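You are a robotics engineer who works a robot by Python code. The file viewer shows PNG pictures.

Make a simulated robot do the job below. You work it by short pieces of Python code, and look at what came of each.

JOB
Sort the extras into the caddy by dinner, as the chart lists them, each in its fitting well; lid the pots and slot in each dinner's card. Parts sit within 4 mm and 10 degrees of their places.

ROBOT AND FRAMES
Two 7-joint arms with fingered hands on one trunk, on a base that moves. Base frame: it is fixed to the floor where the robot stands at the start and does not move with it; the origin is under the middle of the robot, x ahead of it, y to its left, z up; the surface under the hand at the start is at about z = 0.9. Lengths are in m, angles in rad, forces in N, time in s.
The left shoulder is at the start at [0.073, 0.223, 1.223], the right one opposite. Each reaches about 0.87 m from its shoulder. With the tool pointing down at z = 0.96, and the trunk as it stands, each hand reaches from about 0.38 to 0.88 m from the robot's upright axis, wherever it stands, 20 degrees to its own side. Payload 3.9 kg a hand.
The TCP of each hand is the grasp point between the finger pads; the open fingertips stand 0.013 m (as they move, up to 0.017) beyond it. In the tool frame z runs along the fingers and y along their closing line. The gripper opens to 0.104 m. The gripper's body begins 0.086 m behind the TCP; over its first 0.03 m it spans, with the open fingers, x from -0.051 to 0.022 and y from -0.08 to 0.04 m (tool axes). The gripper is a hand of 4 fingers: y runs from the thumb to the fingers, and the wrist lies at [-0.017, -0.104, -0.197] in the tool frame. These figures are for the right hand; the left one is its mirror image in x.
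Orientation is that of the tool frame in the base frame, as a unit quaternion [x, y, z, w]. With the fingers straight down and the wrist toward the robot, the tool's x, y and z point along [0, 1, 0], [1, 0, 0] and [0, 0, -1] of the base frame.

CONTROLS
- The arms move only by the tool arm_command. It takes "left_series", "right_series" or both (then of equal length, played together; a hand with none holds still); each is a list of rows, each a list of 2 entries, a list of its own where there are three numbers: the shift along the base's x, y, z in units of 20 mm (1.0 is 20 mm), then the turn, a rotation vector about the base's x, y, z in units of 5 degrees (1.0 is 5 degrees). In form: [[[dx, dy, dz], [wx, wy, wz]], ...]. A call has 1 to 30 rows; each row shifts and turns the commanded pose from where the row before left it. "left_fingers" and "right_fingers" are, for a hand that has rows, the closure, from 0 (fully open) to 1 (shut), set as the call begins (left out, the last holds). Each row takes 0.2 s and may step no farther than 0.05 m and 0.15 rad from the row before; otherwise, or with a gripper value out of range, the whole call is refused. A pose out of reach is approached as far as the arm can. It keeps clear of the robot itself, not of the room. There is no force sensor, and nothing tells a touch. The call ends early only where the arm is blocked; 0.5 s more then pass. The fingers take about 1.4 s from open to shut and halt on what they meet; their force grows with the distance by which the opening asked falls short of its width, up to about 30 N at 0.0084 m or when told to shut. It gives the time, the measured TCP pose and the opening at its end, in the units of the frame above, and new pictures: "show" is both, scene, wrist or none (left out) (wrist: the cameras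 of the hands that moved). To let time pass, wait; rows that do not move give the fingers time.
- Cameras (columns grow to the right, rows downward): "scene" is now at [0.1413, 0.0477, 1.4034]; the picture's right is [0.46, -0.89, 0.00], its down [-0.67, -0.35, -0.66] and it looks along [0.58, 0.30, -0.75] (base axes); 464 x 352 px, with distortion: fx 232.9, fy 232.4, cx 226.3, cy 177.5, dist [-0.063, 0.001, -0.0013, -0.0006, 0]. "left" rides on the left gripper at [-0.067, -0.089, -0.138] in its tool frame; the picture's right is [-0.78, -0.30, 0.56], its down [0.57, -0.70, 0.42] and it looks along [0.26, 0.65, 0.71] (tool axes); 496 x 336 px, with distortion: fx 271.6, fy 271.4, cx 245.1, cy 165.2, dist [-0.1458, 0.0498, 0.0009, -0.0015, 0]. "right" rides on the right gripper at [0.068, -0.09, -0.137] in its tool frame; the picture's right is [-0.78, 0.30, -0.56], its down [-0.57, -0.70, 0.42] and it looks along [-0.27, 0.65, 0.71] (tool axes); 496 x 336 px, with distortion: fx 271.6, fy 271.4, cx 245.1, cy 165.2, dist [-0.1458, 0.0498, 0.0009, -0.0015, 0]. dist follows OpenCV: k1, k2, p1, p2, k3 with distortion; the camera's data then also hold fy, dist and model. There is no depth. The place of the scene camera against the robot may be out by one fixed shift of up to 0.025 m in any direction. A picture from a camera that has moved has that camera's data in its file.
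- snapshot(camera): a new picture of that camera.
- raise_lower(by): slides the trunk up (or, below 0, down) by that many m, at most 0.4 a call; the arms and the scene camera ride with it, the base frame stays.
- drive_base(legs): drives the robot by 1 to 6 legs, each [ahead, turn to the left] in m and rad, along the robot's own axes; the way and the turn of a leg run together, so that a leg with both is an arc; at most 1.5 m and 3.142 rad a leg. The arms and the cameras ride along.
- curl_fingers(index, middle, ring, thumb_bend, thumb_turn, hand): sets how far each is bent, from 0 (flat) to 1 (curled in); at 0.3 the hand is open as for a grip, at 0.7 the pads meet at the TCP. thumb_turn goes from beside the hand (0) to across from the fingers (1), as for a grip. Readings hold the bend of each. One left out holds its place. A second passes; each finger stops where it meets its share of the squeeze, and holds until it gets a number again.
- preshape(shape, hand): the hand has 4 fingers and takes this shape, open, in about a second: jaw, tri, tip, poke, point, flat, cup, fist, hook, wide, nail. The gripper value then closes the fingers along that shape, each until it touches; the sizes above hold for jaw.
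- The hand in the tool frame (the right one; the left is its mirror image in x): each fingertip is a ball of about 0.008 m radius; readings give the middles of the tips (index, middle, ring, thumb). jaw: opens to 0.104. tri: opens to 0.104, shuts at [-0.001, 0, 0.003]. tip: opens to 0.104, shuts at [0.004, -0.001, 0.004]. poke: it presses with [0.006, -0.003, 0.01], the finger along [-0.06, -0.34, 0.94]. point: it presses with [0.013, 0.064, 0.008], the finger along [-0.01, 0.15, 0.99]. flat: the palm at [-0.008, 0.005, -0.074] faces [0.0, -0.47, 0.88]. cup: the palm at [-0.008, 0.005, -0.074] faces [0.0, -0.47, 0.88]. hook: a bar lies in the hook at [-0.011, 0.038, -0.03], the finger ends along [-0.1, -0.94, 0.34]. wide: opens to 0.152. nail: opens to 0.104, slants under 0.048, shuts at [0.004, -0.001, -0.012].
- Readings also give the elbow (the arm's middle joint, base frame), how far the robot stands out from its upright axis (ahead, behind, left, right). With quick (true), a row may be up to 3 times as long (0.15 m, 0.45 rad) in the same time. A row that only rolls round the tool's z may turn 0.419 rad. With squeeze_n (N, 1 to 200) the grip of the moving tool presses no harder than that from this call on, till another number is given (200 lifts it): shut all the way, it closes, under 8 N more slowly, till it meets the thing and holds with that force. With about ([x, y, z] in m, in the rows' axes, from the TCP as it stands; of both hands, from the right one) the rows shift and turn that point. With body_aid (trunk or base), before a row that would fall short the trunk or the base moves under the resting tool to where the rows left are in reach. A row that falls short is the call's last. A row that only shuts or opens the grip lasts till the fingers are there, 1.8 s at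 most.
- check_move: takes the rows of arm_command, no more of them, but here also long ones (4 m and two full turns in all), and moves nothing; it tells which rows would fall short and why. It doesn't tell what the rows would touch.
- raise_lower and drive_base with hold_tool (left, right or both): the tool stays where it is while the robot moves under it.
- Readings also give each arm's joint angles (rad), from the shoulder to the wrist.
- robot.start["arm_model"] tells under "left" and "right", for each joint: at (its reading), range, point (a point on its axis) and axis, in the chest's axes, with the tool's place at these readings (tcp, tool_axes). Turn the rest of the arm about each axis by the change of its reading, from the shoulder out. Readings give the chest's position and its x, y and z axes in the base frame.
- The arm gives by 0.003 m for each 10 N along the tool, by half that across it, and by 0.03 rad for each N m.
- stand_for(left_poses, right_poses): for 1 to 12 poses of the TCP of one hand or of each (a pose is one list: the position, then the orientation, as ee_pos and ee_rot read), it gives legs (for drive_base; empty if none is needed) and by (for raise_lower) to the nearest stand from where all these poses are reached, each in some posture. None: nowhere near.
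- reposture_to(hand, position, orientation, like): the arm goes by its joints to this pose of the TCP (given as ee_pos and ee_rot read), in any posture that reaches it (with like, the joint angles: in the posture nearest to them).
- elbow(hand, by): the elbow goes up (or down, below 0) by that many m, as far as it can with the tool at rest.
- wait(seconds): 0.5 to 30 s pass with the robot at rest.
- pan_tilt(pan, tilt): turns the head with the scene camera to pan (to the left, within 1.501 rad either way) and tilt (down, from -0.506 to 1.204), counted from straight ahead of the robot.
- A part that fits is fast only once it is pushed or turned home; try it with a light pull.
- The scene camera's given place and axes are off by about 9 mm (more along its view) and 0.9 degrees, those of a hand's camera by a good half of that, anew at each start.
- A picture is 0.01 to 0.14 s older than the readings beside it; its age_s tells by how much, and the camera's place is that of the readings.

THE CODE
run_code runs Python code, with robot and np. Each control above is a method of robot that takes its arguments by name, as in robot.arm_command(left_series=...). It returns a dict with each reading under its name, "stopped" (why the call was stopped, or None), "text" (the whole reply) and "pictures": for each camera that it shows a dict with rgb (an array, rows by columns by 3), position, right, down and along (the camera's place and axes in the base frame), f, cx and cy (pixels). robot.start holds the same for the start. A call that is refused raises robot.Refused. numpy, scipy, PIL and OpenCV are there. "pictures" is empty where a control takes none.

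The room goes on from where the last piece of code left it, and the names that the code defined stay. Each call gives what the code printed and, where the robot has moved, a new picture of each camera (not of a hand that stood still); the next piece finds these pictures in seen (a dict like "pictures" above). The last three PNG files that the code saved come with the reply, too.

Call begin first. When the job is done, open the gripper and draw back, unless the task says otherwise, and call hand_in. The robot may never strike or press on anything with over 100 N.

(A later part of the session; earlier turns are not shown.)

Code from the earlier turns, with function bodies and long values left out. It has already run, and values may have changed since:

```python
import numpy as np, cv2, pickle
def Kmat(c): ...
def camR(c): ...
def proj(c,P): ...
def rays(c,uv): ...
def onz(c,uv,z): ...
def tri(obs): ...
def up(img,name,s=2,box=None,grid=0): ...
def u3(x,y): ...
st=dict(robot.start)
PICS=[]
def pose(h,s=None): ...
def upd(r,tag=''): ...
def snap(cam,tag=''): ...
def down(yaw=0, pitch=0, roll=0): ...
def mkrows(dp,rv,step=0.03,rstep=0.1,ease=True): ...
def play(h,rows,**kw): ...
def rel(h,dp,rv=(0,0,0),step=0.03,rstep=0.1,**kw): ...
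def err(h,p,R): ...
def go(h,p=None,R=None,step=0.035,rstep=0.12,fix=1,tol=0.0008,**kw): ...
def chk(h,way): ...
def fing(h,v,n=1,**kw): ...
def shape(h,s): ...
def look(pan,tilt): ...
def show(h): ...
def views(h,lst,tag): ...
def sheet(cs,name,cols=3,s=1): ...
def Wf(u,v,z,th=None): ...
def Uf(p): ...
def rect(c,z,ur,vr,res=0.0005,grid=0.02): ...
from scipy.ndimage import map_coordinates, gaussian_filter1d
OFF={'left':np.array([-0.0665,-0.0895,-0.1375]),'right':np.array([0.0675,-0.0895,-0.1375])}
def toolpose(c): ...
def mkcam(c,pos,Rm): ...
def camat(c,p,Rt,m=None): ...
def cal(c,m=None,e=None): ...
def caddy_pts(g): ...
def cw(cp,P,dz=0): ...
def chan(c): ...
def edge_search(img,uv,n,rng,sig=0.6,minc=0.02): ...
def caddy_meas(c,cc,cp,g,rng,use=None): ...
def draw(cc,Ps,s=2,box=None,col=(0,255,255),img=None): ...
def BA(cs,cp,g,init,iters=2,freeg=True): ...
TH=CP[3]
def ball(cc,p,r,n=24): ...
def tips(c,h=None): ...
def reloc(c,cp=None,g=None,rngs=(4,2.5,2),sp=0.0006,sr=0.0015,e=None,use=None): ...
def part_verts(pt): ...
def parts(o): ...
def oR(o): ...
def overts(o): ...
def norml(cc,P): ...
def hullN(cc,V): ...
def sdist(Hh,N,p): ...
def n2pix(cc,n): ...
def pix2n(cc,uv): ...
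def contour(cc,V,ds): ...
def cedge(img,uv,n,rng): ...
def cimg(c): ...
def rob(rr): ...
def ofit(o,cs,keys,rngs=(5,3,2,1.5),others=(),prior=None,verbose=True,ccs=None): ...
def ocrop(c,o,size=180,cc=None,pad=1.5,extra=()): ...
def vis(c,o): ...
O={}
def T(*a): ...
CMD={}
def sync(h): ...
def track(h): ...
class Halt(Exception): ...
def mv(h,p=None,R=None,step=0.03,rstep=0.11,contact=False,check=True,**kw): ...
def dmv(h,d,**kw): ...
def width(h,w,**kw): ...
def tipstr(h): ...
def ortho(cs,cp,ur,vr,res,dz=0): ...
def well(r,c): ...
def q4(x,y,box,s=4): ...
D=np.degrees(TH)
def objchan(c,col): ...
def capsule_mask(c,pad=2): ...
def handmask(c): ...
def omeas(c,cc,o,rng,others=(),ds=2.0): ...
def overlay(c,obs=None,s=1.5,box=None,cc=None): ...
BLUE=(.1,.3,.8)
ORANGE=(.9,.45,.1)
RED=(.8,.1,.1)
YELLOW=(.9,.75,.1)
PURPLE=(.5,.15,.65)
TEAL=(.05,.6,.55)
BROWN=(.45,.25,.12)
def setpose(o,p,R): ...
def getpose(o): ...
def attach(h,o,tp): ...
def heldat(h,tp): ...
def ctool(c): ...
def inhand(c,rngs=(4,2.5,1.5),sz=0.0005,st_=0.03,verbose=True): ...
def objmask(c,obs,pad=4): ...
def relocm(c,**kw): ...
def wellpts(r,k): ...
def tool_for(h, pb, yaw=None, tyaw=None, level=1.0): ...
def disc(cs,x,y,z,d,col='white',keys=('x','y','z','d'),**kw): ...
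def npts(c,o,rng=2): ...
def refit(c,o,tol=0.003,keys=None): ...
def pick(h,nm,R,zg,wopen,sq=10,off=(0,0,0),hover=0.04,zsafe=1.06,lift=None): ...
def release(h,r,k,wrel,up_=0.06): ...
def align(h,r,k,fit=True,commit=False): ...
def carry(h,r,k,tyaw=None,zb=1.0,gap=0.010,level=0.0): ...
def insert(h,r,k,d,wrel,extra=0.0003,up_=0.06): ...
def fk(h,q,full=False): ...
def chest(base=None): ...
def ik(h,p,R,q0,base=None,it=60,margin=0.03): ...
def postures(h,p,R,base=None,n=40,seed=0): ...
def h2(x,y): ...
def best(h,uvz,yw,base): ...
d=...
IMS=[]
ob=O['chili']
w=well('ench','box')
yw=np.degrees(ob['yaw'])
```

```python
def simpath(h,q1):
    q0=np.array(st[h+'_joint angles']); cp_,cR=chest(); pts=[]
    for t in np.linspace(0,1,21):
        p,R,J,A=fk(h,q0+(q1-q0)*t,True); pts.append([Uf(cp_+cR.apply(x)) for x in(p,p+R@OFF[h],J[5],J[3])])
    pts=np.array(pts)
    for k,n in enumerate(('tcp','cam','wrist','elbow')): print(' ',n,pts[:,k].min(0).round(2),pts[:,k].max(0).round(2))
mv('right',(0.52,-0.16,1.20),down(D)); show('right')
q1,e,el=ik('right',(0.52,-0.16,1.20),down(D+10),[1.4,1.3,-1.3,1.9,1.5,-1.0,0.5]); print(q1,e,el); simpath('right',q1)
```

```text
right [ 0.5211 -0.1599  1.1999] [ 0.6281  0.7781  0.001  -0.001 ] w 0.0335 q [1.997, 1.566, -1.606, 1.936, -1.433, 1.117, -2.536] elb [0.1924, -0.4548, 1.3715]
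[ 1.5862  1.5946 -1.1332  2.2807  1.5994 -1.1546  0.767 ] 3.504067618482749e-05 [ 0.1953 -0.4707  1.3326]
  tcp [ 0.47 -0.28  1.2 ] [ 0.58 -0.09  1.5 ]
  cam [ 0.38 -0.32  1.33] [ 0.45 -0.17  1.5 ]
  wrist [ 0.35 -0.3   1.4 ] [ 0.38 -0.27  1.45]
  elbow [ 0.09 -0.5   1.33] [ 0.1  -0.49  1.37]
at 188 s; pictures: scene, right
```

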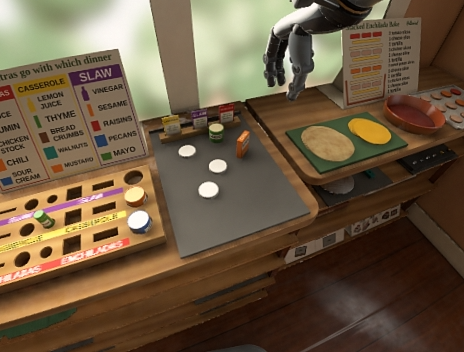

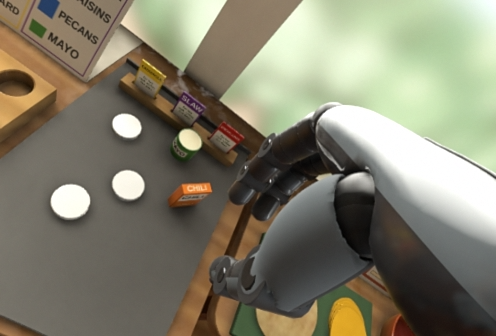

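```python
try:
    r=robot.reposture_to(hand='right',position=[0.52,-0.16,1.20],orientation=down(D+10).as_quat().tolist(),like=q1.tolist()); upd(r); print(r['text'][:300])
except robot.Refused as e: print('refused',e)
sync('right'); show('right')
```

```text
time_s: 192.4
left_ee_pos: [0.3603, 0.68, 1.1607]
left_ee_rot: [0.485, 0.874, -0.003, 0.001]
left_width: 0.1034
left_shape: jaw
left_bend: [0.3, 0.3, 0.3, 0.3, 0.98]
left_fingertips: [[-0.0128, 0.0589, 0.0029], [0.0108, 0.0605, 0.0039], [0.0352, 0.0602, 0.0002], [-0.0002, -0.0594, 0.0008]]
left_join
right [ 0.5206 -0.1594  1.1995] [0.5627 0.8266 0.     0.    ] w 0.0335 q [1.541, 1.588, -1.087, 2.283, 1.59, -1.166, 0.773] elb [0.1999, -0.4714, 1.3296]
at 192 s; pictures: scene, right
```

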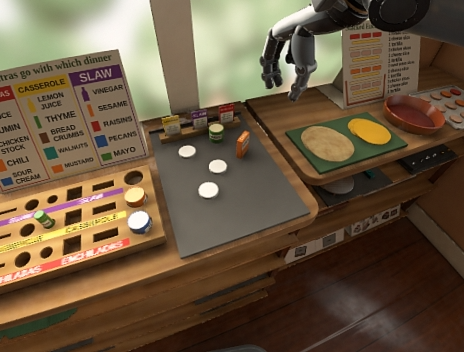

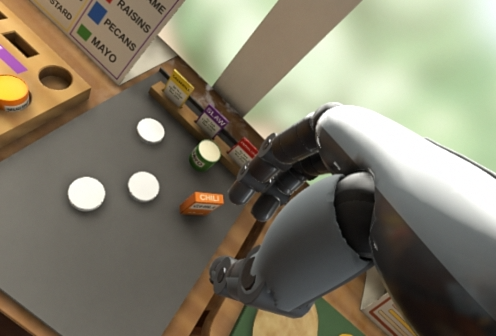

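```python
print(chk('right',[((ob['x'],ob['y'],1.06),down(yw)),((ob['x'],ob['y'],0.96),down(yw)),((ob['x'],ob['y'],1.06),down(yw)),((w[0],w[1],1.06),down(D)),((w[0],w[1],0.96),down(D))])['text'][:300])
try:
    pick('right','chili',down(yw),0.959,0.040,off=(0.001,0,0),sq=8)
    d=carry('right','ench','box',D)
finally: sheet(IMS,'a.png',4)
show('right')
```

```text
every row is in reach
right fingertips at the last pose, as now bent (base frame): [[0.456, 0.232, 0.957], [0.46, 0.212, 0.957], [0.433, 0.187, 1.015], [0.408, 0.212, 0.958]]
chili x=668.5(0.1) y=-136.2(0.1) yaw=52.5(0.3) n [89] med 0.22
 down [-0.4334  0.112   1.7   ]
chili x=669.3(0.1) y=-135.0(0.1) yaw=51.9(0.5) n [62] med 0.18
 before close [-0.5996  0.9095 53.5089]
 closed 0.0125 [[8, 15, 4], [-11, 12, 4], [-30, -7, -56], [0, -15, 3]]
 inhand chili bottom [-0.7783  0.116  53.5171] grip [-0.9961  0.281   4.008 ] axis deg [-0.3  0.2] xdir deg -6.0
 lifted 0.0127 [[9, 15, 3], [-11, 12, 4], [-30, -6, -64], [0, -15, 3]] n 68
 reloc (209, array([0.7, 0.6, 0.1])) well-bottom [ -0.4  -1.1 -10.3] tilt [0.1 0.3] yaw-TH 0.1 fit shift [-1.  -0.7 -0. ] turn [ 0.4 -0.6  0.5]
right [0.4353 0.2194 0.9991] [ 0.5879  0.8089 -0.001   0.001 ] w 0.0135 q [1.539, 0.248, -1.466, 1.854, 0.82, -1.447, 1.693] elb [0.3769, -0.1791, 1.22]
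at 209 s; pictures: scene, right, a.png
```

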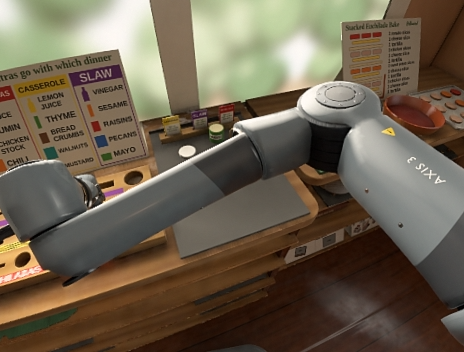

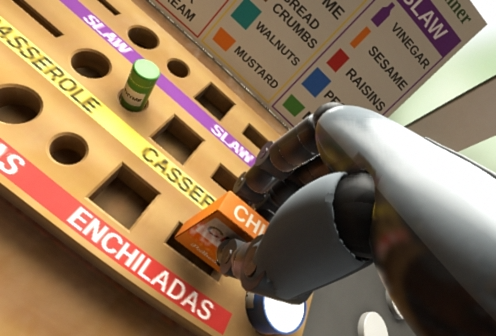

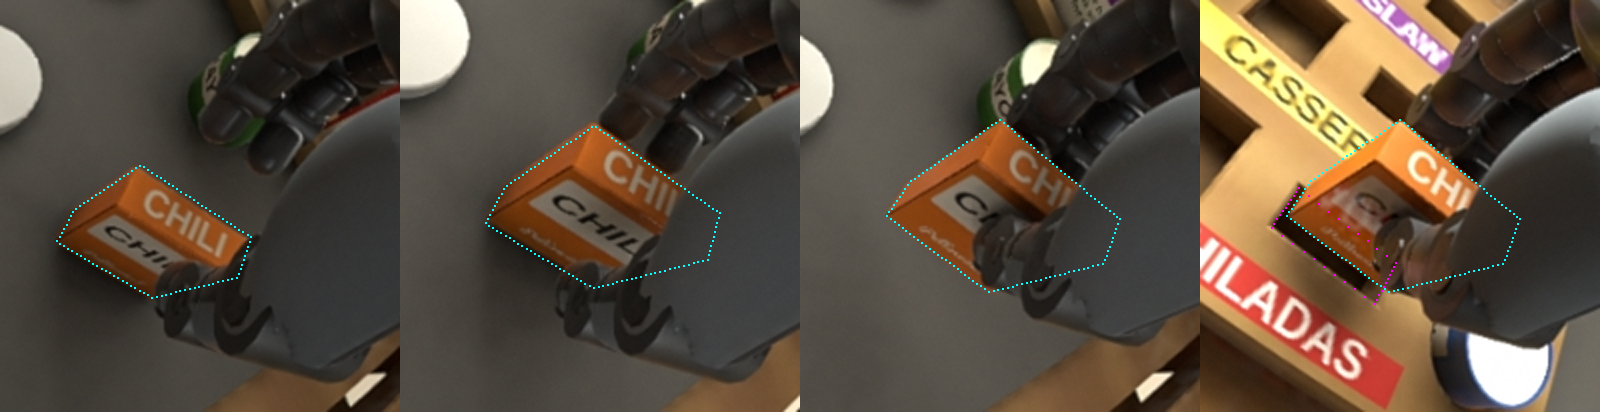

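```python
IMS=[]
try: insert('right','ench','box',d,0.032)
finally: sheet(IMS,'a.png',4)
```

```text
reloc (199, array([ 0.4,  0.2, -0.6])) well-bottom [ 0.2 -0.2 -4.9] tilt [0.1 0.3] yaw-TH 0.1 fit shift [-0.4 -0.6  0. ] turn [0.1 0.1 0.5]
 reloc (193, array([-0.3, -0.1,  0.2])) well-bottom [-0.2  0.2  6.4] tilt [0.1 0.3] yaw-TH 0.2 fit shift [-1.1 -0.5  0. ] turn [ 0.  -0.1 -0.1]
 entered [ 0.2295  1.0428 -1.6614]
 reloc (169, array([-0.4,  0.3, -0.3])) well-bottom [ 0.6  0.8 24.4] tilt [0.  0.3] yaw-TH 0.1 
 seated [0.7295 0.3428 0.4736] [0.4338 0.2179 0.9645]
at 217 s; pictures: scene, right, a.png
```

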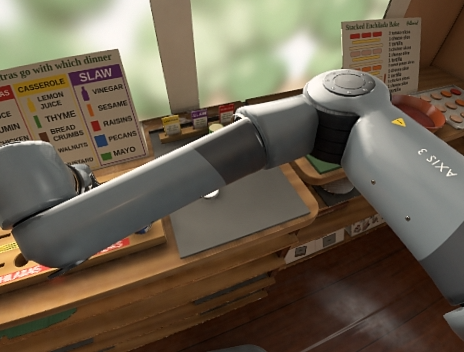

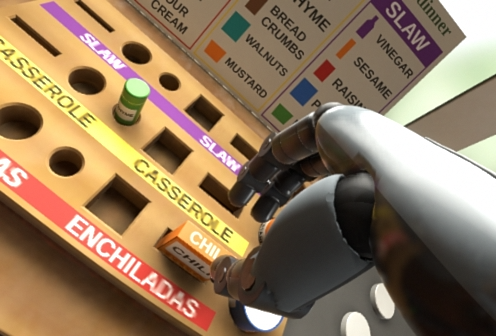

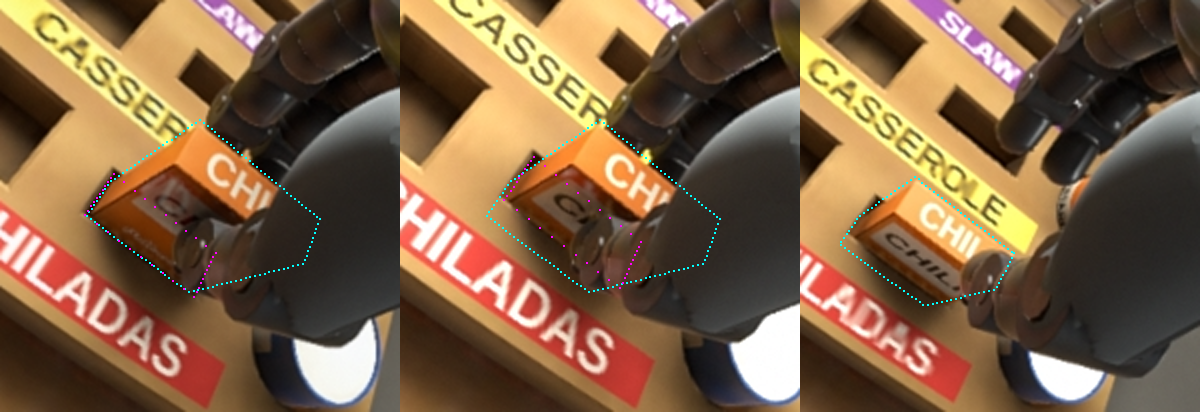

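```python
mv('right',np.r_[CMD['right'][0][:2],1.10]); mv('right',(0.50,-0.15,1.20),down(10))
mv('left',(0.48,0.36,1.20),down(0)); show('left'); show('right'); print(st['stands out'])
a=look(1.5,0.9); b=look(1.5,0.3); c=look(0.35,0.8)
sheet([a,b,c],'a.png',3)
```

```text
left [0.4799 0.3596 1.1985] [ 0.7071  0.7071  0.002  -0.003 ] w 0.1034 q [0.089, 1.482, 0.45, 2.248, 1.426, -1.545, 0.653] elb [0.107, 0.5111, 1.2136]
right [ 0.5003 -0.1499  1.2009] [0.6434 0.7655 0.003  0.001 ] w 0.0339 q [1.257, 1.468, -0.747, 2.365, 1.417, -1.424, 1.072] elb [0.2225, -0.4712, 1.2917]
[0.565, 0.235, 0.582, 0.534]
at 230 s; pictures: scene, right, left, a.png
```

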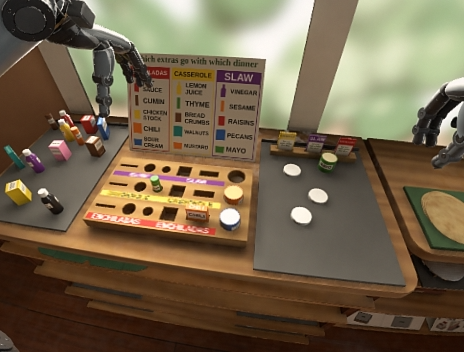

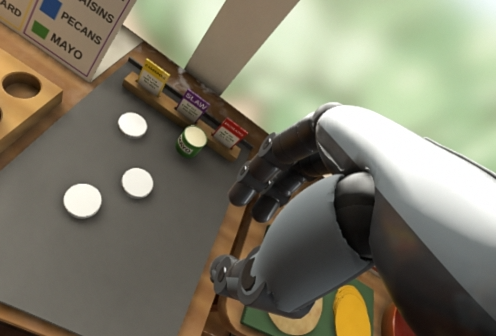

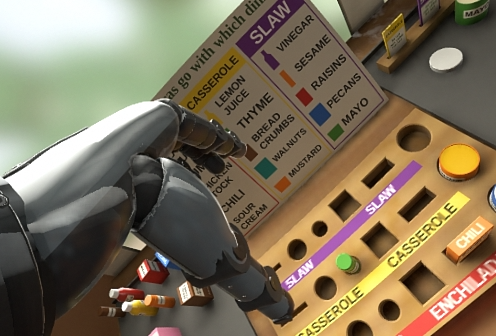

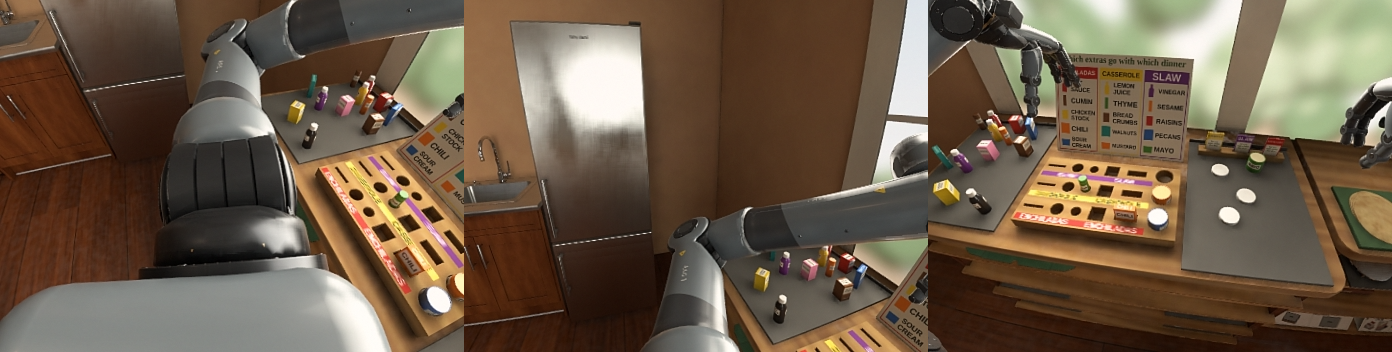

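```python
def basepose():
    x_,y_,h_=st['robot x, y, heading']; u=Uf([x_,y_,0]); return u[0],u[1],h_-TH
def drive(legs,**kw):
    r=robot.drive_base(legs=legs,**kw); o=upd(r); print('base u,v,head',np.round(basepose(),4),r.get('stopped')); sync('left'); sync('right'); return o
drive([[0,TH+np.pi/2]])
u_,v_,h_=basepose()
drive([[0.26-v_,0]])
u_,v_,h_=basepose()
if u_<0.03: o_=drive([[0,-h_]])
```

```text
base u,v,head [-0.004   0.0022  1.5735] None
base u,v,head [-0.0005  0.2633  1.5735] None
base u,v,head [0.001  0.2591 0.0025] None
at 241 s; pictures: scene, right, left
```

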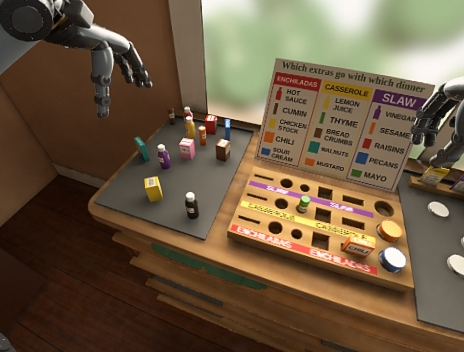

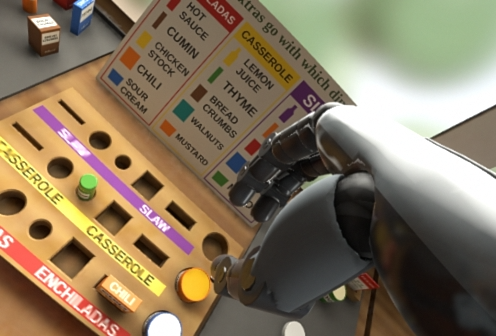

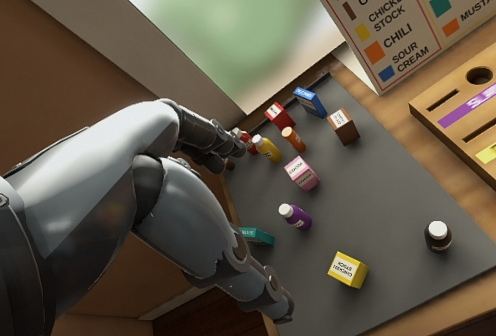

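```python
drive([[0.06,0]])
for h in('right',):
    c=snap(h); print(relocm(c,rngs=(6,4,2.5,2),sp=0.005,sr=0.005))
show('right'); show('left')
def P_(u,v,z): return Wf(u,v,z)
mv('right',P_(0.55,0.05,1.10),down(D+10)); c=snap('right'); print(relocm(c,rngs=(6,4,2.5,2),sp=0.005,sr=0.005))
mv('left',P_(0.50,0.45,1.10),down(D-10)); c2=snap('left'); print(relocm(c2,rngs=(6,4,2.5,2),sp=0.005,sr=0.005))
sheet([overlay(k) for k in(c,c2)],'a.png',2)
```

```text
base u,v,head [0.0581 0.2642 0.0045] None
(208, 0.19142492209242049, array([ 1.6047,  0.4925, -0.2641, -0.4162,  1.4594, -0.4757]))
right [0.5277 0.2288 1.2002] [0.5579 0.8299 0.001  0.    ] w 0.0339 q [1.258, 1.464, -0.745, 2.365, 1.417, -1.428, 1.072] elb [0.3228, -0.1434, 1.2923]
left [0.3989 0.7229 1.1996] [ 0.6281  0.7781 -0.001  -0.001 ] w 0.1034 q [0.091, 1.478, 0.452, 2.246, 1.429, -1.546, 0.653] elb [0.0029, 0.7903, 1.2111]
(160, 0.2097003647421461, array([ 1.4248,  0.4417, -0.4875,  2.3897,  1.7545,  1.5668]))
Traceback (most recent call last):
  File "code48", line 7, in <module>
    mv('left',P_(0.50,0.45,1.10),down(D-10)); c2=snap('left'); print(relocm(c2,rngs=(6,4,2.5,2),sp=0.005,sr=0.005))
    ~~^^^^^^^^^^^^^^^^^^^^^^^^^^^^^^^^^^^^^^
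Halt: left hand would fall short: row 7, 8 (row 7: joint 1, 4 at its end (1 is at the shoulder); short by 0.03 m and 0.017 rad; another posture of the arm reaches the last pose; with body_aid the robot looks for a place from which the rows are in reach)
left fingertips at the last pose, as now bent (base frame): [[0.455, 0.531, 1.098], [0.455, 0.554, 1.097], [0.455, 0.578, 1.101], [0.336, 0.54, 1.1]]
at 244 s; pictures: scene, right, left
```

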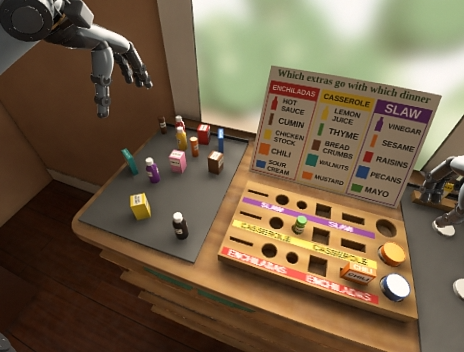

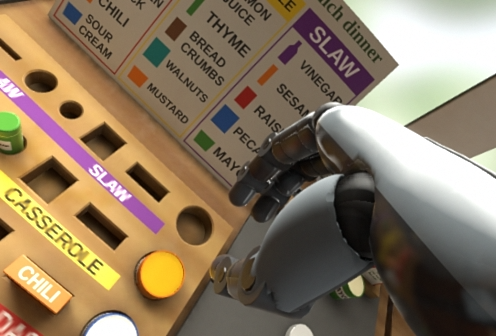

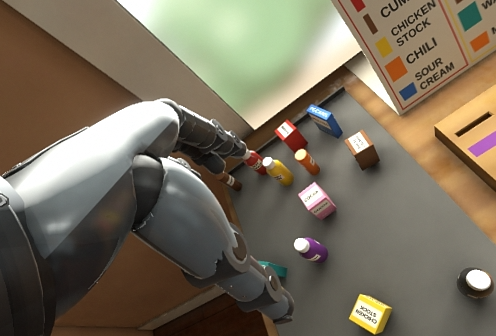

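```python
ob=O['mayo']; w=well('slaw','pot')
for yw in(D-85,D-75,D+80):
    t=chk('right',[((ob['x'],ob['y'],1.06),down(yw)),((ob['x'],ob['y'],0.947),down(yw)),((ob['x'],ob['y'],1.05),down(yw)),((w[0],w[1],1.05),down(D)),((w[0],w[1],0.945),down(D))])['text']
    print(round(yw),t.split('\n')[0][:400])
show('right')
```

```text
-73 every row is in reach
-63 every row is in reach
92 right hand would fall short: row 1, 2, 3 (row 1: the arm is stretched; short by 0.025 m and 0.087 rad; another posture of the arm reaches the last pose; with body_aid the robot looks for a place from which the rows are in reach)
right [0.5258 0.1617 1.1013] [0.5609 0.8279 0.003  0.    ] w 0.0339 q [0.831, 1.765, -0.695, 2.512, 1.248, -1.061, 1.031] elb [0.2437, -0.1899, 1.2965]
at 244 s; pictures: scene
```

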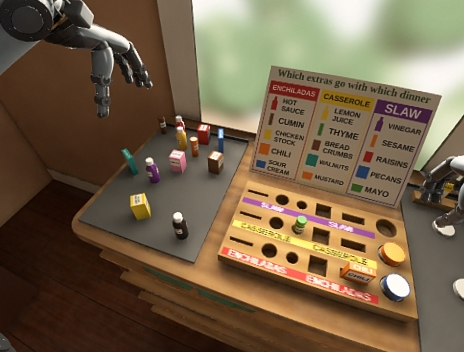

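```python
try:
    pick('right','mayo',down(D-80),0.947,0.062,off=(0,-0.0005,0),lift=1.05)
    d=carry('right','slaw','pot',D-10)
finally: sheet(IMS,'a.png',4)
show('right')
```

```text
mayo x=746.2(0.1) y=-68.8(0.1) n [94] med 0.19
 down [-0.2978  0.515   0.1   ]
mayo x=746.3(0.1) y=-68.8(0.1) n [62] med 0.35
 before close [-0.7798  1.2798 37.0867]
 closed 0.0395 [[9, 27, 4], [-10, 27, 3], [-30, -7, -59], [-1, -28, 3]]
 inhand mayo bottom [-0.7918  0.3437 37.1091] grip [-0.5669  0.2494  4.0147] axis deg [ 0.4 -0.2] xdir deg 68.1
 lifted 0.0384 [[9, 27, 4], [-11, 26, 4], [-30, -5, -64], [-1, -28, 3]] n 51
 reloc (45, array([ 0.4,  0.3, -0.2])) well-bottom [ -0.3  -0.6 -12.8] tilt [-0.6 -0.2] yaw-TH 57.9 fit shift [0.3 0.2 0. ] turn [-0.4  0.9 -0. ]
right [0.5948 0.1739 0.9858] [ 0.697  0.717 -0.001  0.001] w 0.038 q [0.784, 1.319, -0.984, 2.236, 0.7, -1.288, 1.391] elb [0.3207, -0.1533, 1.1958]
at 261 s; pictures: scene, right, a.png
```

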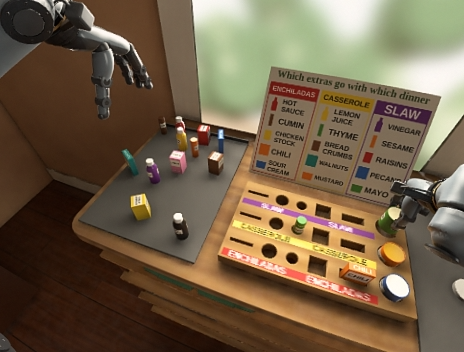

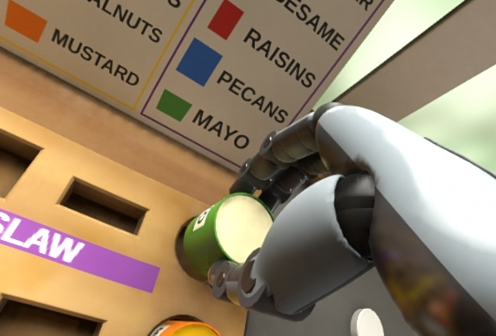

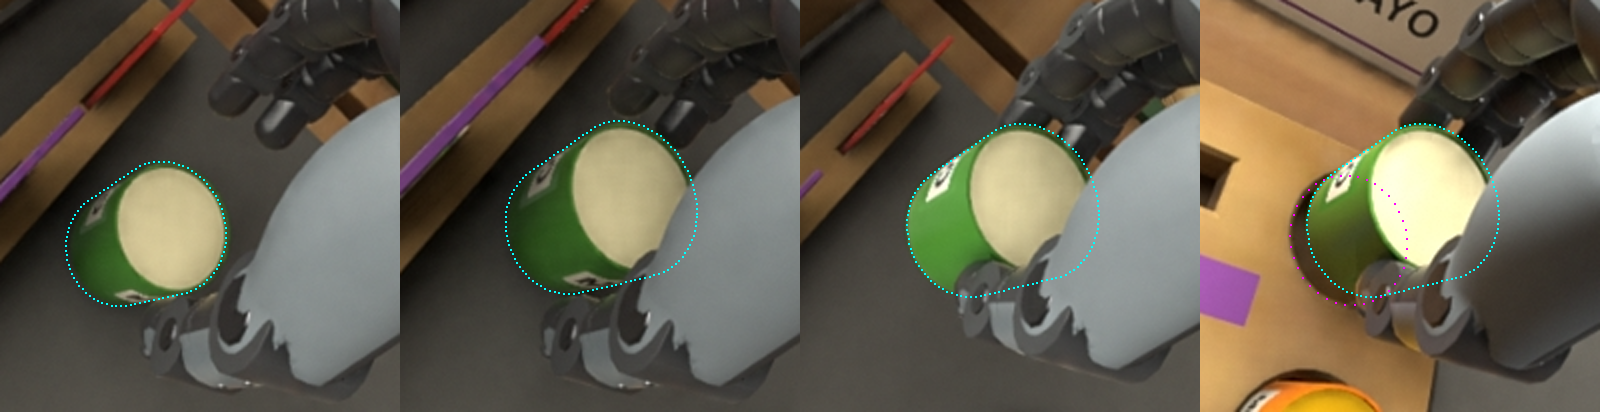

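```python
IMS=[]
try: insert('right','slaw','pot',d,0.056)
finally: sheet(IMS,'a.png',4)
mv('right',P_(0.58,-0.12,1.12),down(D)); show('right')
```

```text
reloc (42, array([ 0.4,  0.7, -1.1])) well-bottom [ 0.5 -0.1 -8.1] tilt [-0.5 -0.1] yaw-TH 57.9 fit shift [0.4 0.3 0. ] turn [-0.5  1.  -0. ]
 reloc (38, array([-0.1,  0.2, -0.8])) well-bottom [ 0.7 -0.1  4. ] tilt [-0.5 -0.1] yaw-TH 57.8 fit shift [-0.5 -0.2 -0. ] turn [ 0.2 -0.5  0. ]
 entered [-0.6961  0.8362  0.4244]
 reloc (36, array([ 0.2,  0.5, -0.5])) well-bottom [ 0.5 -0.1 22. ] tilt [-0.6 -0.3] yaw-TH 57.8 
 seated [-1.3961  1.2362  0.8594] [0.5946 0.1727 0.9502]
right [0.5913 0.0027 1.12  ] [ 0.6309  0.7759  0.004  -0.002 ] w 0.0555 q [0.833, 2.082, -0.82, 2.248, 1.564, -0.801, 0.686] elb [0.1756, -0.189, 1.3541]
at 271 s; pictures: scene, right, a.png
```

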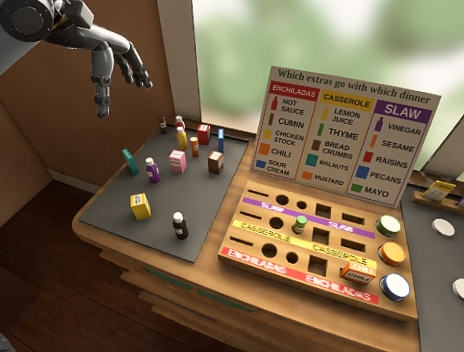

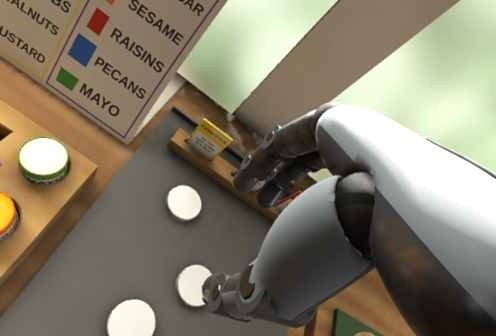

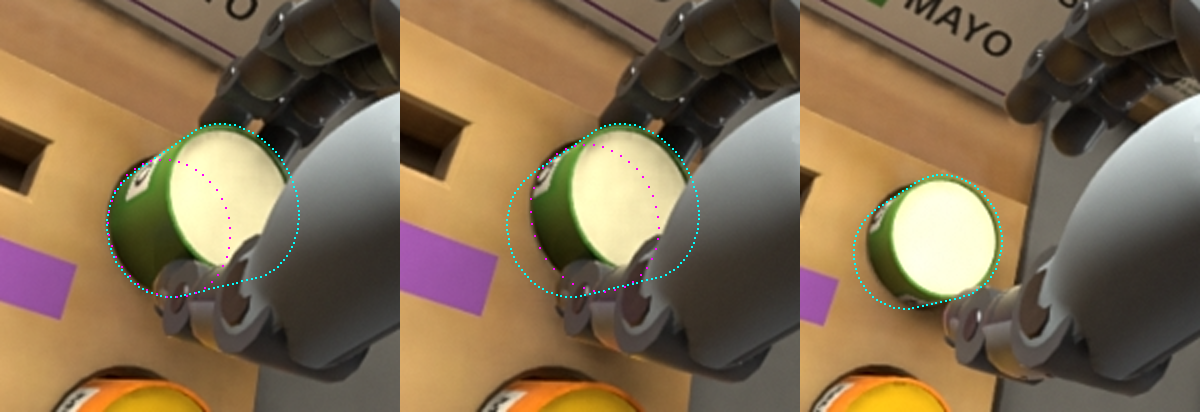

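```python
shape('left','tri'); width('left',0.05)
LV=[]
for (u,v,z),R in (((0.52,0.70,1.09),down(D,-10)),((0.58,0.80,1.08),down(D,0)),((0.66,0.70,1.08),down(D,-10)),((0.70,0.80,1.08),down(D+5,0)),((0.74,0.80,1.08),down(D+25,-10)),((0.76,0.66,1.08),down(D+15,-10)),((0.70,0.56,1.08),down(D+45,0)),((0.58,0.60,1.08),down(D+55,0)),((0.60,0.84,1.10),down(D-25,0))):
    try: mv('left',P_(u,v,z),R)
    except Halt as e: print((u,v),str(e)[:150]); continue
    LV.append(snap('left','matL')); print(LV[-1]['id'],st['left_joint angles'])
sheet(LV,'a.png',3)
```

```text
103 [-0.138, 1.306, 0.452, 2.15, 1.319, -1.538, 0.403]
104 [-0.024, 1.276, 0.363, 1.812, 1.271, -1.318, 0.119]
105 [0.604, 1.248, -0.253, 1.662, 1.208, -1.477, 0.337]
106 [0.613, 1.229, -0.213, 1.388, 1.152, -1.257, 0.161]
107 [1.007, 1.047, -0.471, 0.981, 0.949, -1.429, 0.398]
108 [0.984, 0.944, -0.506, 1.258, 0.922, -1.511, 0.539]
109 [0.843, 0.901, -0.574, 1.785, 0.576, -1.861, 1.382]
110 [0.661, 1.396, -0.562, 2.257, 0.925, -1.862, 1.794]
111 [0.511, 1.733, -0.429, 1.356, 2.1, -1.134, -0.639]
at 290 s; pictures: scene, left, a.png
```

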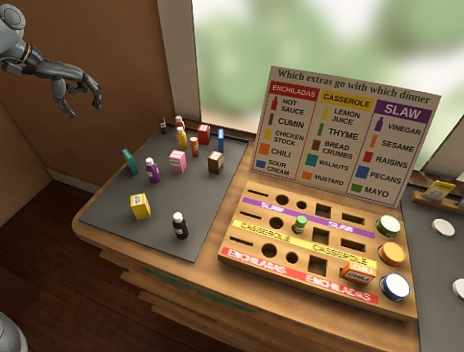

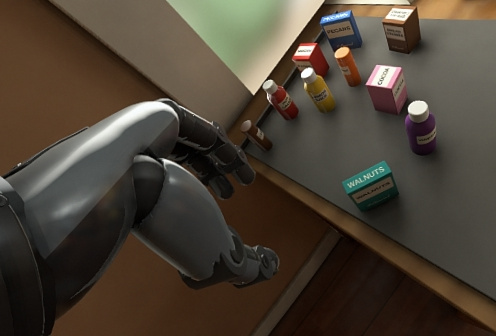

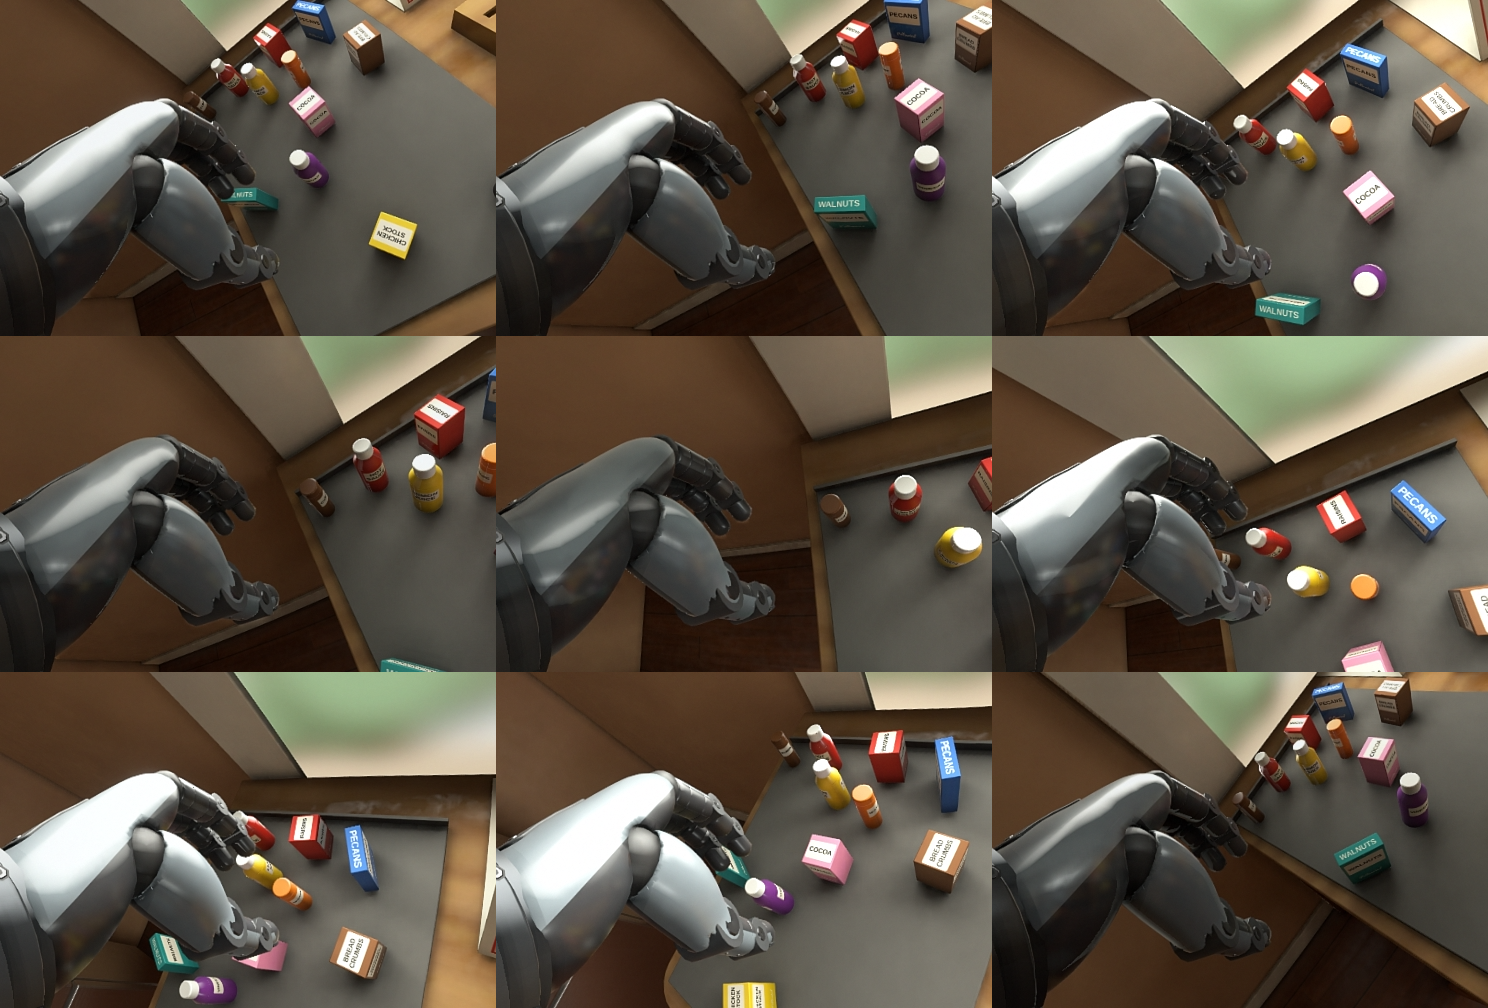

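```python
obs=dict(stock=[(103,(393,235)),(6,(272,265))],vinegar=[(103,(299,159)),(104,(431,154)),(105,(374,283)),(109,(188,319)),(110,(258,214))],
cocoa=[(103,(308,103)),(104,(423,96)),(105,(375,191)),(110,(325,179))],crumbs=[(103,(362,37)),(105,(453,103)),(109,(356,280)),(110,(447,177))],
sesame=[(103,(289,59)),(105,(349,124)),(108,(372,250)),(109,(281,215)),(110,(366,121))],lemon=[(104,(344,63)),(105,(294,137)),(106,(424,126)),(107,(470,203)),(108,(304,245))],
hot=[(104,(302,62)),(105,(249,124)),(106,(361,111)),(107,(409,150)),(108,(262,200))],raisins=[(105,(312,82)),(106,(440,74)),(108,(344,175)),(109,(307,156))],
pecans=[(105,(371,55)),(108,(426,166)),(109,(358,173)),(110,(451,84))],walnuts=[(104,(344,204)),(105,(288,313)),(109,(162,277))],cumin=[(104,(265,97)),(106,(309,150)),(107,(336,167)),(110,(283,64))],
soy=[(6,(359,278)),(37,(325,314)),(34,(292,333))])
tops={k:T(*v) for k,v in obs.items()}
for k,(p,e) in tops.items(): print(k,Uf(p),e)
cols=dict(stock=YELLOW,vinegar=PURPLE,cocoa=(.9,.45,.7),crumbs=BROWN,sesame=ORANGE,lemon=YELLOW,hot=RED,raisins=RED,pecans=BLUE,walnuts=TEAL,cumin=BROWN,soy=None)
LVA=LV+[PICS[i] for i in(6,36,37,29)]
for k,(p,e) in tops.items():
    q=dict(name=k,x=p[0],y=p[1],z=0.907,col=cols[k])
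    if k in('stock','cocoa','crumbs','raisins'): q.update(kind='box',lx=0.034,ly=0.034,h=0.056,yaw=0.,sym=np.pi/2)
    elif k in('pecans','walnuts'): q.update(kind='box',lx=0.016,ly=0.049,h=0.067,yaw=0.)
    elif k in('sesame','cumin'): q.update(kind='cyl',d=0.022,z=0.910,h=0.064)
    else: q.update(kind='bottle',d=0.030,hb=0.055,dc=0.018,hc=0.068,h=p[2]-0.907)
    O[k]=q
def score(q,cs):
    s=0
    for c in cs:
        cc=cal(c); p,N=contour(cc,overts(q)[0],2); a_=n2pix(cc,p-N*1.5/cc['f']); b_=n2pix(cc,p+N*1.5/cc['f']); ch=objchan(c,q['col'])
        s+=(map_coordinates(ch,a_[:,::-1].T,order=1)-map_coordinates(ch,b_[:,::-1].T,order=1)).mean()
    return s
for k in tops:
    q=O[k]; cs=[c for c in LVA if vis(c,q)>0.7]
    if q['kind']=='box':
        ys=np.arange(0,q.get('sym',np.pi),0.08); q['yaw']=float(ys[np.argmax([score(dict(q,yaw=y),cs) for y in ys])])
        keys=['x','y','z','h','lx','ly','yaw']
    elif q['kind']=='cyl': keys=['x','y','z','h','d']
    else: keys=['x','y','z','h','d','dc']
    ofit(q,cs,keys,(3,2,1.5),others=O.values(),prior=dict(z=0.0005,d=0.002,dc=0.002))
sheet([overlay(PICS[i],s=2,box=(230,0,496,336)) for i in(104,105,110)],'a.png',3)
```

```text
stock [0.4764 0.6246 0.9576] [5.2, 3.5]
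vinegar [0.585  0.66   0.9829] [1.1, 1.7, 0.5, 1.6, 1.0]
cocoa [0.6528 0.6159 0.9616] [1.7, 0.3, 1.9, 1.3]
crumbs [0.6851 0.5083 0.9618] [2.3, 3.3, 0.3, 4.3]
sesame [0.7243 0.5973 0.9704] [1.6, 1.2, 0.8, 1.0, 0.8]
lemon [0.7431 0.6513 0.9849] [1.6, 0.6, 2.1, 0.9, 1.6]
hot [0.7982 0.6862 0.9814] [0.9, 1.0, 1.2, 1.5, 0.9]
raisins [0.801  0.5967 0.964 ] [1.6, 2.1, 3.3, 2.1]
pecans [0.7813 0.5287 0.9708] [1.8, 1.1, 1.9, 1.5]
walnuts [0.5985 0.7484 0.9647] [1.5, 3.6, 1.7]
cumin [0.8006 0.7553 0.9688] [1.2, 0.3, 1.3, 0.6]
soy [0.4526 0.4973 1.0032] [1.0, 1.3, 1.4]
stock x=333.9(0.1) y=709.5(0.1) z=907.5(0.4) h=57.2(0.5) lx=36.1(0.1) ly=35.3(0.2) yaw=48.8(0.3) n [89, 54] med 0.31
vinegar x=437.3(0.1) y=766.8(0.1) z=908.4(0.3) h=78.1(0.4) d=29.4(0.1) dc=18.3(0.2) n [39, 57, 34, 57, 49, 56, 29] med 0.51
cocoa x=511.6(0.1) y=737.5(0.1) z=907.0(0.3) h=59.7(0.3) lx=34.7(0.2) ly=34.4(0.1) yaw=17.6(0.3) n [67, 85, 83, 84, 74, 57] med 0.61
crumbs x=566.0(0.1) y=639.7(0.0) z=907.6(0.2) h=58.9(0.3) lx=33.6(0.1) ly=33.0(0.1) yaw=6.9(0.2) n [70, 106, 95, 106, 71, 60, 59, 41] med 0.56
sesame x=586.8(0.1) y=733.4(0.1) z=909.6(0.2) h=65.5(0.3) d=22.0(0.1) n [26, 62, 55, 41, 52, 59, 57, 36] med 0.61
lemon x=594.5(0.1) y=789.9(0.1) z=908.4(0.2) h=78.3(0.3) d=29.1(0.1) dc=18.8(0.2) n [41, 46, 47, 67, 56, 42, 23, 46, 50, 35, 55] med 0.51
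hot x=639.9(0.1) y=834.3(0.1) z=908.6(0.3) h=78.3(0.3) d=28.8(0.1) dc=18.8(0.2) n [37, 50, 45, 55, 51, 44, 35, 45, 17] med 0.44
raisins x=660.1(0.1) y=749.4(0.1) z=908.4(0.2) h=59.4(0.3) lx=33.9(0.2) ly=33.1(0.1) yaw=20.7(0.3) n [45, 55, 72, 105, 81, 72, 85, 43, 41] med 0.63
pecans x=654.0(0.1) y=678.4(0.1) z=908.1(0.2) h=66.1(0.2) lx=15.7(0.1) ly=49.2(0.1) yaw=122.6(0.2) n [57, 54, 88, 72, 81, 81, 63, 37, 47] med 0.53
walnuts x=431.4(0.1) y=854.1(0.1) z=907.1(0.3) h=66.2(0.5) lx=15.9(0.2) ly=49.7(0.2) yaw=159.2(0.2) n [84, 91, 84] med 0.46
cumin x=624.9(0.2) y=902.8(0.1) z=910.1(0.3) h=67.6(0.9) d=19.3(0.2) n [31, 37, 47, 27, 17] med 0.50
soy x=340.5(0.1) y=585.6(0.3) z=907.0(0.5) h=81.0(1.4) d=29.0(0.4) dc=18.0(0.5) n [34, 43] med 0.31
at 290 s; pictures: a.png
```

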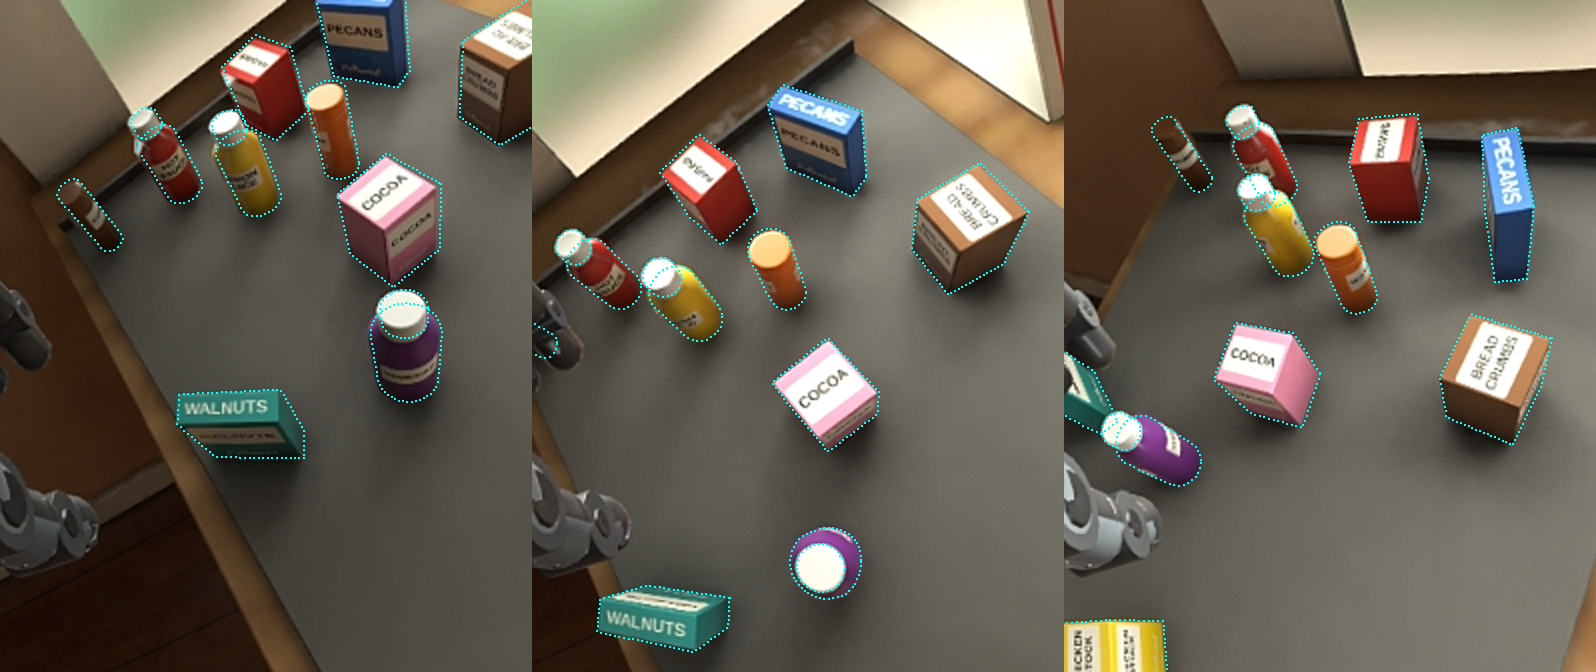

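```python
src11=r'''
def handspheres(h,w):
    ty=w/2+0.008; S=[]
    def seg(a,b,r0,r1,n=5):
        for t in np.linspace(0,1,n): S.append(np.r_[np.array(a)*(1-t)+np.array(b)*t,r0+(r1-r0)*t])
    for x in(0.010,-0.011):
        tip=(x,ty,0.004); dip=(x,ty+0.016,-0.010); pip=(x,0.045+0.4*ty,-0.04); mcp=(x,0.036,-0.085)
        seg(tip,dip,.0085,.009);seg(dip,pip,.009,.0095);seg(pip,mcp,.0095,.011)
    seg((-.031,.035,-.08),(-.031,.032,-.036),.011,.0095);seg((-.031,.032,-.036),(-.031,.003,-.038),.0095,.009);seg((-.031,.003,-.038),(-.03,-.007,-.054),.009,.0085)
    seg((0,-ty,.003),(0,-ty-.007,-.016),.009,.011);seg((0,-ty-.007,-.016),(0,-.028-.4*ty,-.053),.011,.014);seg((0,-.028-.4*ty,-.053),(-.005,-.035,-.09),.014,.02)
    S=np.array(S)
    if h=='left': S[:,0]*=-1
    return S
def odist(o,P):
    po,Ro=getpose(o); q=Ro.inv().apply(P-po); best=None
    prt=parts(o)
    if o['kind']=='bottle': prt=prt+[('cyl',0.024,o['hb'],o['hc'])]
    for pt in prt:
        z0,z1=pt[-2:]; dz=np.maximum(z0-q[:,2],q[:,2]-z1)
        dd=np.c_[np.hypot(q[:,0],q[:,1])-pt[1]/2,dz] if pt[0]=='cyl' else np.c_[np.abs(q[:,0])-pt[1]/2,np.abs(q[:,1])-pt[2]/2,dz]
        d=np.linalg.norm(np.maximum(dd,0),axis=1)+np.minimum(dd.max(1),0); best=d if best is None else np.minimum(best,d)
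    return best
def clearance(h,p,R,w,skip=(),obs=None):
    S=handspheres(h,w); P=np.vstack([np.asarray(p)+R.apply(S[:,:3])+[0,0,dz] for dz in(0,.01,.02,.035)]); r=np.tile(S[:,3],4)
    res=[((odist(o,P)-r).min(),n) for n,o in (obs or O).items() if n not in skip and np.hypot(o['x']-p[0],o['y']-p[1])<0.16]
    return min(res) if res else (0.1,'-')
'''
open('lib11.py','w').write(src11); exec(src11)
O['cumin'].update(d=0.0215,h=0.065); O['stock'].update(lx=0.0345,ly=0.0345,h=0.059)
DEST=dict(stock=('ench','carton'),crumbs=('cass','carton'),raisins=('slaw','carton'),walnuts=('cass','box'),pecans=('slaw','box'),cumin=('ench','jar'),sesame=('slaw','jar'),hot=('ench','bottle'),lemon=('cass','bottle'),vinegar=('slaw','bottle'))
def gp(o):
    if o['kind']=='bottle': return 0.957,0.029
    if o['kind']=='cyl': return 0.960,0.0215
    return (0.954,0.034) if o['lx']>0.025 else (0.960,0.016)
def yawopts(o):
    if o['kind']!='box': return list(range(-90,121,15))
    per=np.degrees(o.get('sym',np.pi)); y0=np.degrees(o['yaw'])-D
    return [round(y,1) for y in y0+per*np.arange(-4,4) if -135<y<150]
def report(nm,h='left',obs=None):
    o=(obs or O)[nm]; zg,wd=gp(o)
    print(nm,Uf([o['x'],o['y'],0])[:2].round(3),' '.join('%d:%d%s'%(y,c*1e3,n[:3]) for y in yawopts(o) for c,n in [clearance(h,(o['x'],o['y'],zg),down(D+y),wd+0.016,[nm],obs)]))
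for nm in DEST: report(nm)
FULL={k:dict(v) for k,v in O.items()}
for nm,(r_,k_) in DEST.items(): w=well(r_,k_); FULL[nm].update(x=w[0],y=w[1],z=FULL[nm]['z']+0.003,yaw=TH)
print('--- with all wells full')
for nm in DEST: report(nm,obs=FULL)
```

```text
stock [0.472 0.626] -53:60vin 36:42vin 126:75soy
crumbs [0.685 0.51 ] -95:36ses -5:8pec 85:22ses
raisins [0.8   0.598] -81:-8pec 8:13ses 98:3pec
walnuts [0.597 0.747] -32:46vin 147:45vin
pecans [0.779 0.53 ] -69:16rai 110:5rai
cumin [0.797 0.755] -90:3hot -75:0hot -60:7hot -45:17hot -30:27hot -15:35hot 0:42hot 15:44hot 30:36hot 45:28hot 60:21hot 75:15hot 90:12hot 105:14hot 120:20hot
sesame [0.725 0.597] -90:4lem -75:11lem -60:17pec -45:14rai -30:8rai -15:4rai 0:4rai 15:1lem 30:0lem 45:-6lem 60:-11lem 75:-9lem 90:-8lem 105:0lem 120:10lem
hot [0.797 0.685] -90:10cum -75:11rai -60:12rai -45:20rai -30:31rai -15:22lem 0:13lem 15:6lem 30:2lem 45:4lem 60:7cum 75:0cum 90:3cum 105:0cum 120:7cum
lemon [0.744 0.651] -90:-9ses -75:2ses -60:-2rai -45:1rai -30:-1rai -15:2hot 0:1hot 15:-7hot 30:-5hot 45:-7hot 60:0hot 75:-2ses 90:3ses 105:11ses 120:8rai
vinegar [0.585 0.661] -90:13wal -75:17coc -60:6coc -45:-1coc -30:3coc -15:0coc 0:9coc 15:21coc 30:18wal 45:16wal 60:7wal 75:2wal 90:3wal 105:5wal 120:14wal
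--- with all wells full
stock [0.47  0.196] -90:-8cum 0:-2cru 90:-9cum
crumbs [0.544 0.196] -90:-8thy 0:-3rai 90:-9thy
raisins [0.618 0.196] -90:-8ses 0:6cru 90:-9ses
walnuts [0.544 0.125] 0:11pec
pecans [0.618 0.125] 0:22wal
cumin [0.47 0.25] -90:-10sto -75:-11sto -60:-10sto -45:-5sto -30:4sto -15:5thy 0:3hot 15:1hot 30:-2hot 45:-3hot 60:-8hot 75:-14hot 90:-10hot 105:-14hot 120:-7hot
sesame [0.618 0.25 ] -90:-10rai -75:-11rai -60:-10rai -45:-4rai -30:5rai -15:7vin 0:3vin 15:1vin 30:-1vin 45:-3vin 60:-8vin 75:-13vin 90:-10vin 105:-13vin 120:-8vin
hot [0.47 0.3 ] -90:-9cum -75:-16cum -60:-4cum -45:5cum -30:7lem -15:0lem 0:2lem 15:0lem 30:8lem 45:13cum 60:3cum 75:-5cum 90:-9cum 105:-5cum 120:3cum
lemon [0.544 0.3  ] -90:-10thy -75:-16thy -60:-5thy -45:5thy -30:7vin -15:0vin 0:3vin 15:0vin 30:8vin 45:12thy 60:3thy 75:-5thy 90:-9thy 105:-5thy 120:3thy
vinegar [0.618 0.3  ] -90:-10ses -75:-16ses -60:-5ses -45:5ses -30:13ses -15:14lem 0:11lem 15:14lem 30:20lem 45:12ses 60:3ses 75:-5ses 90:-9ses 105:-5ses 120:3ses
at 290 s; pictures: none, as the robot has not moved
```

```python
def plan(nm,yp,yw,h='left',full=False):
    o=O[nm]; zg,wd=gp(o); w=well(*DEST[nm])
    t=chk(h,[((o['x'],o['y'],1.06),down(D+yp)),((o['x'],o['y'],zg),down(D+yp)),((o['x'],o['y'],1.07),down(D+yp)),((w[0],w[1],1.07),down(D+yw)),((w[0],w[1],zg),down(D+yw))])['text'].split('\n')[0]
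    print(nm,yp,yw,t if full else t[:170])
mv('left',P_(0.60,0.62,1.10),down(D)); show('left')
for a_ in(('stock',-53,0),('stock',36,0),('walnuts',-32,0),('pecans',-69,0),('crumbs',-5,0),('raisins',8,0),('cumin',10,20),('cumin',10,-30),('sesame',-45,-20),('hot',-30,0),('hot',-30,-30),('lemon',0,0),('vinegar',20,0)): plan(*a_)
```

```text
left [0.4586 0.7292 1.1002] [0.6309 0.7759 0.002  0.    ] w 0.0491 q [0.374, 1.873, -0.342, 2.196, 1.388, -0.913, 0.784] elb [0.0025, 0.7761, 1.3124]
stock -53 0 left hand would fall short: row 4, 5 (row 4: joint 2, 4 at its end (1 is at the shoulder); short by 0.304 m and 0.646 rad; another posture of the arm reaches the last pos
stock 36 0 left hand would fall short: row 1, 3, 4, 5 (row 1: joint 4, 6 at its end (1 is at the shoulder); short by 0.016 m and 0.07 rad; another posture of the arm reaches the las
walnuts -32 0 every row is in reach
pecans -69 0 every row is in reach
crumbs -5 0 every row is in reach
raisins 8 0 every row is in reach
cumin 10 20 every row is in reach
cumin 10 -30 every row is in reach
sesame -45 -20 every row is in reach
hot -30 0 left hand would fall short: row 4, 5 (row 4: joint 4, 6 at its end (1 is at the shoulder); short by 0.041 m and 0.035 rad; another posture of the arm reaches the last pos
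hot -30 -30 left hand would fall short: row 4 (row 4: joint 4, 6 at its end (1 is at the shoulder); short by 0.006 m and 0.0 rad; another posture of the arm reaches the last pose; wi
lemon 0 0 every row is in reach
vinegar 20 0 every row is in reach
at 292 s; pictures: scene, left
```

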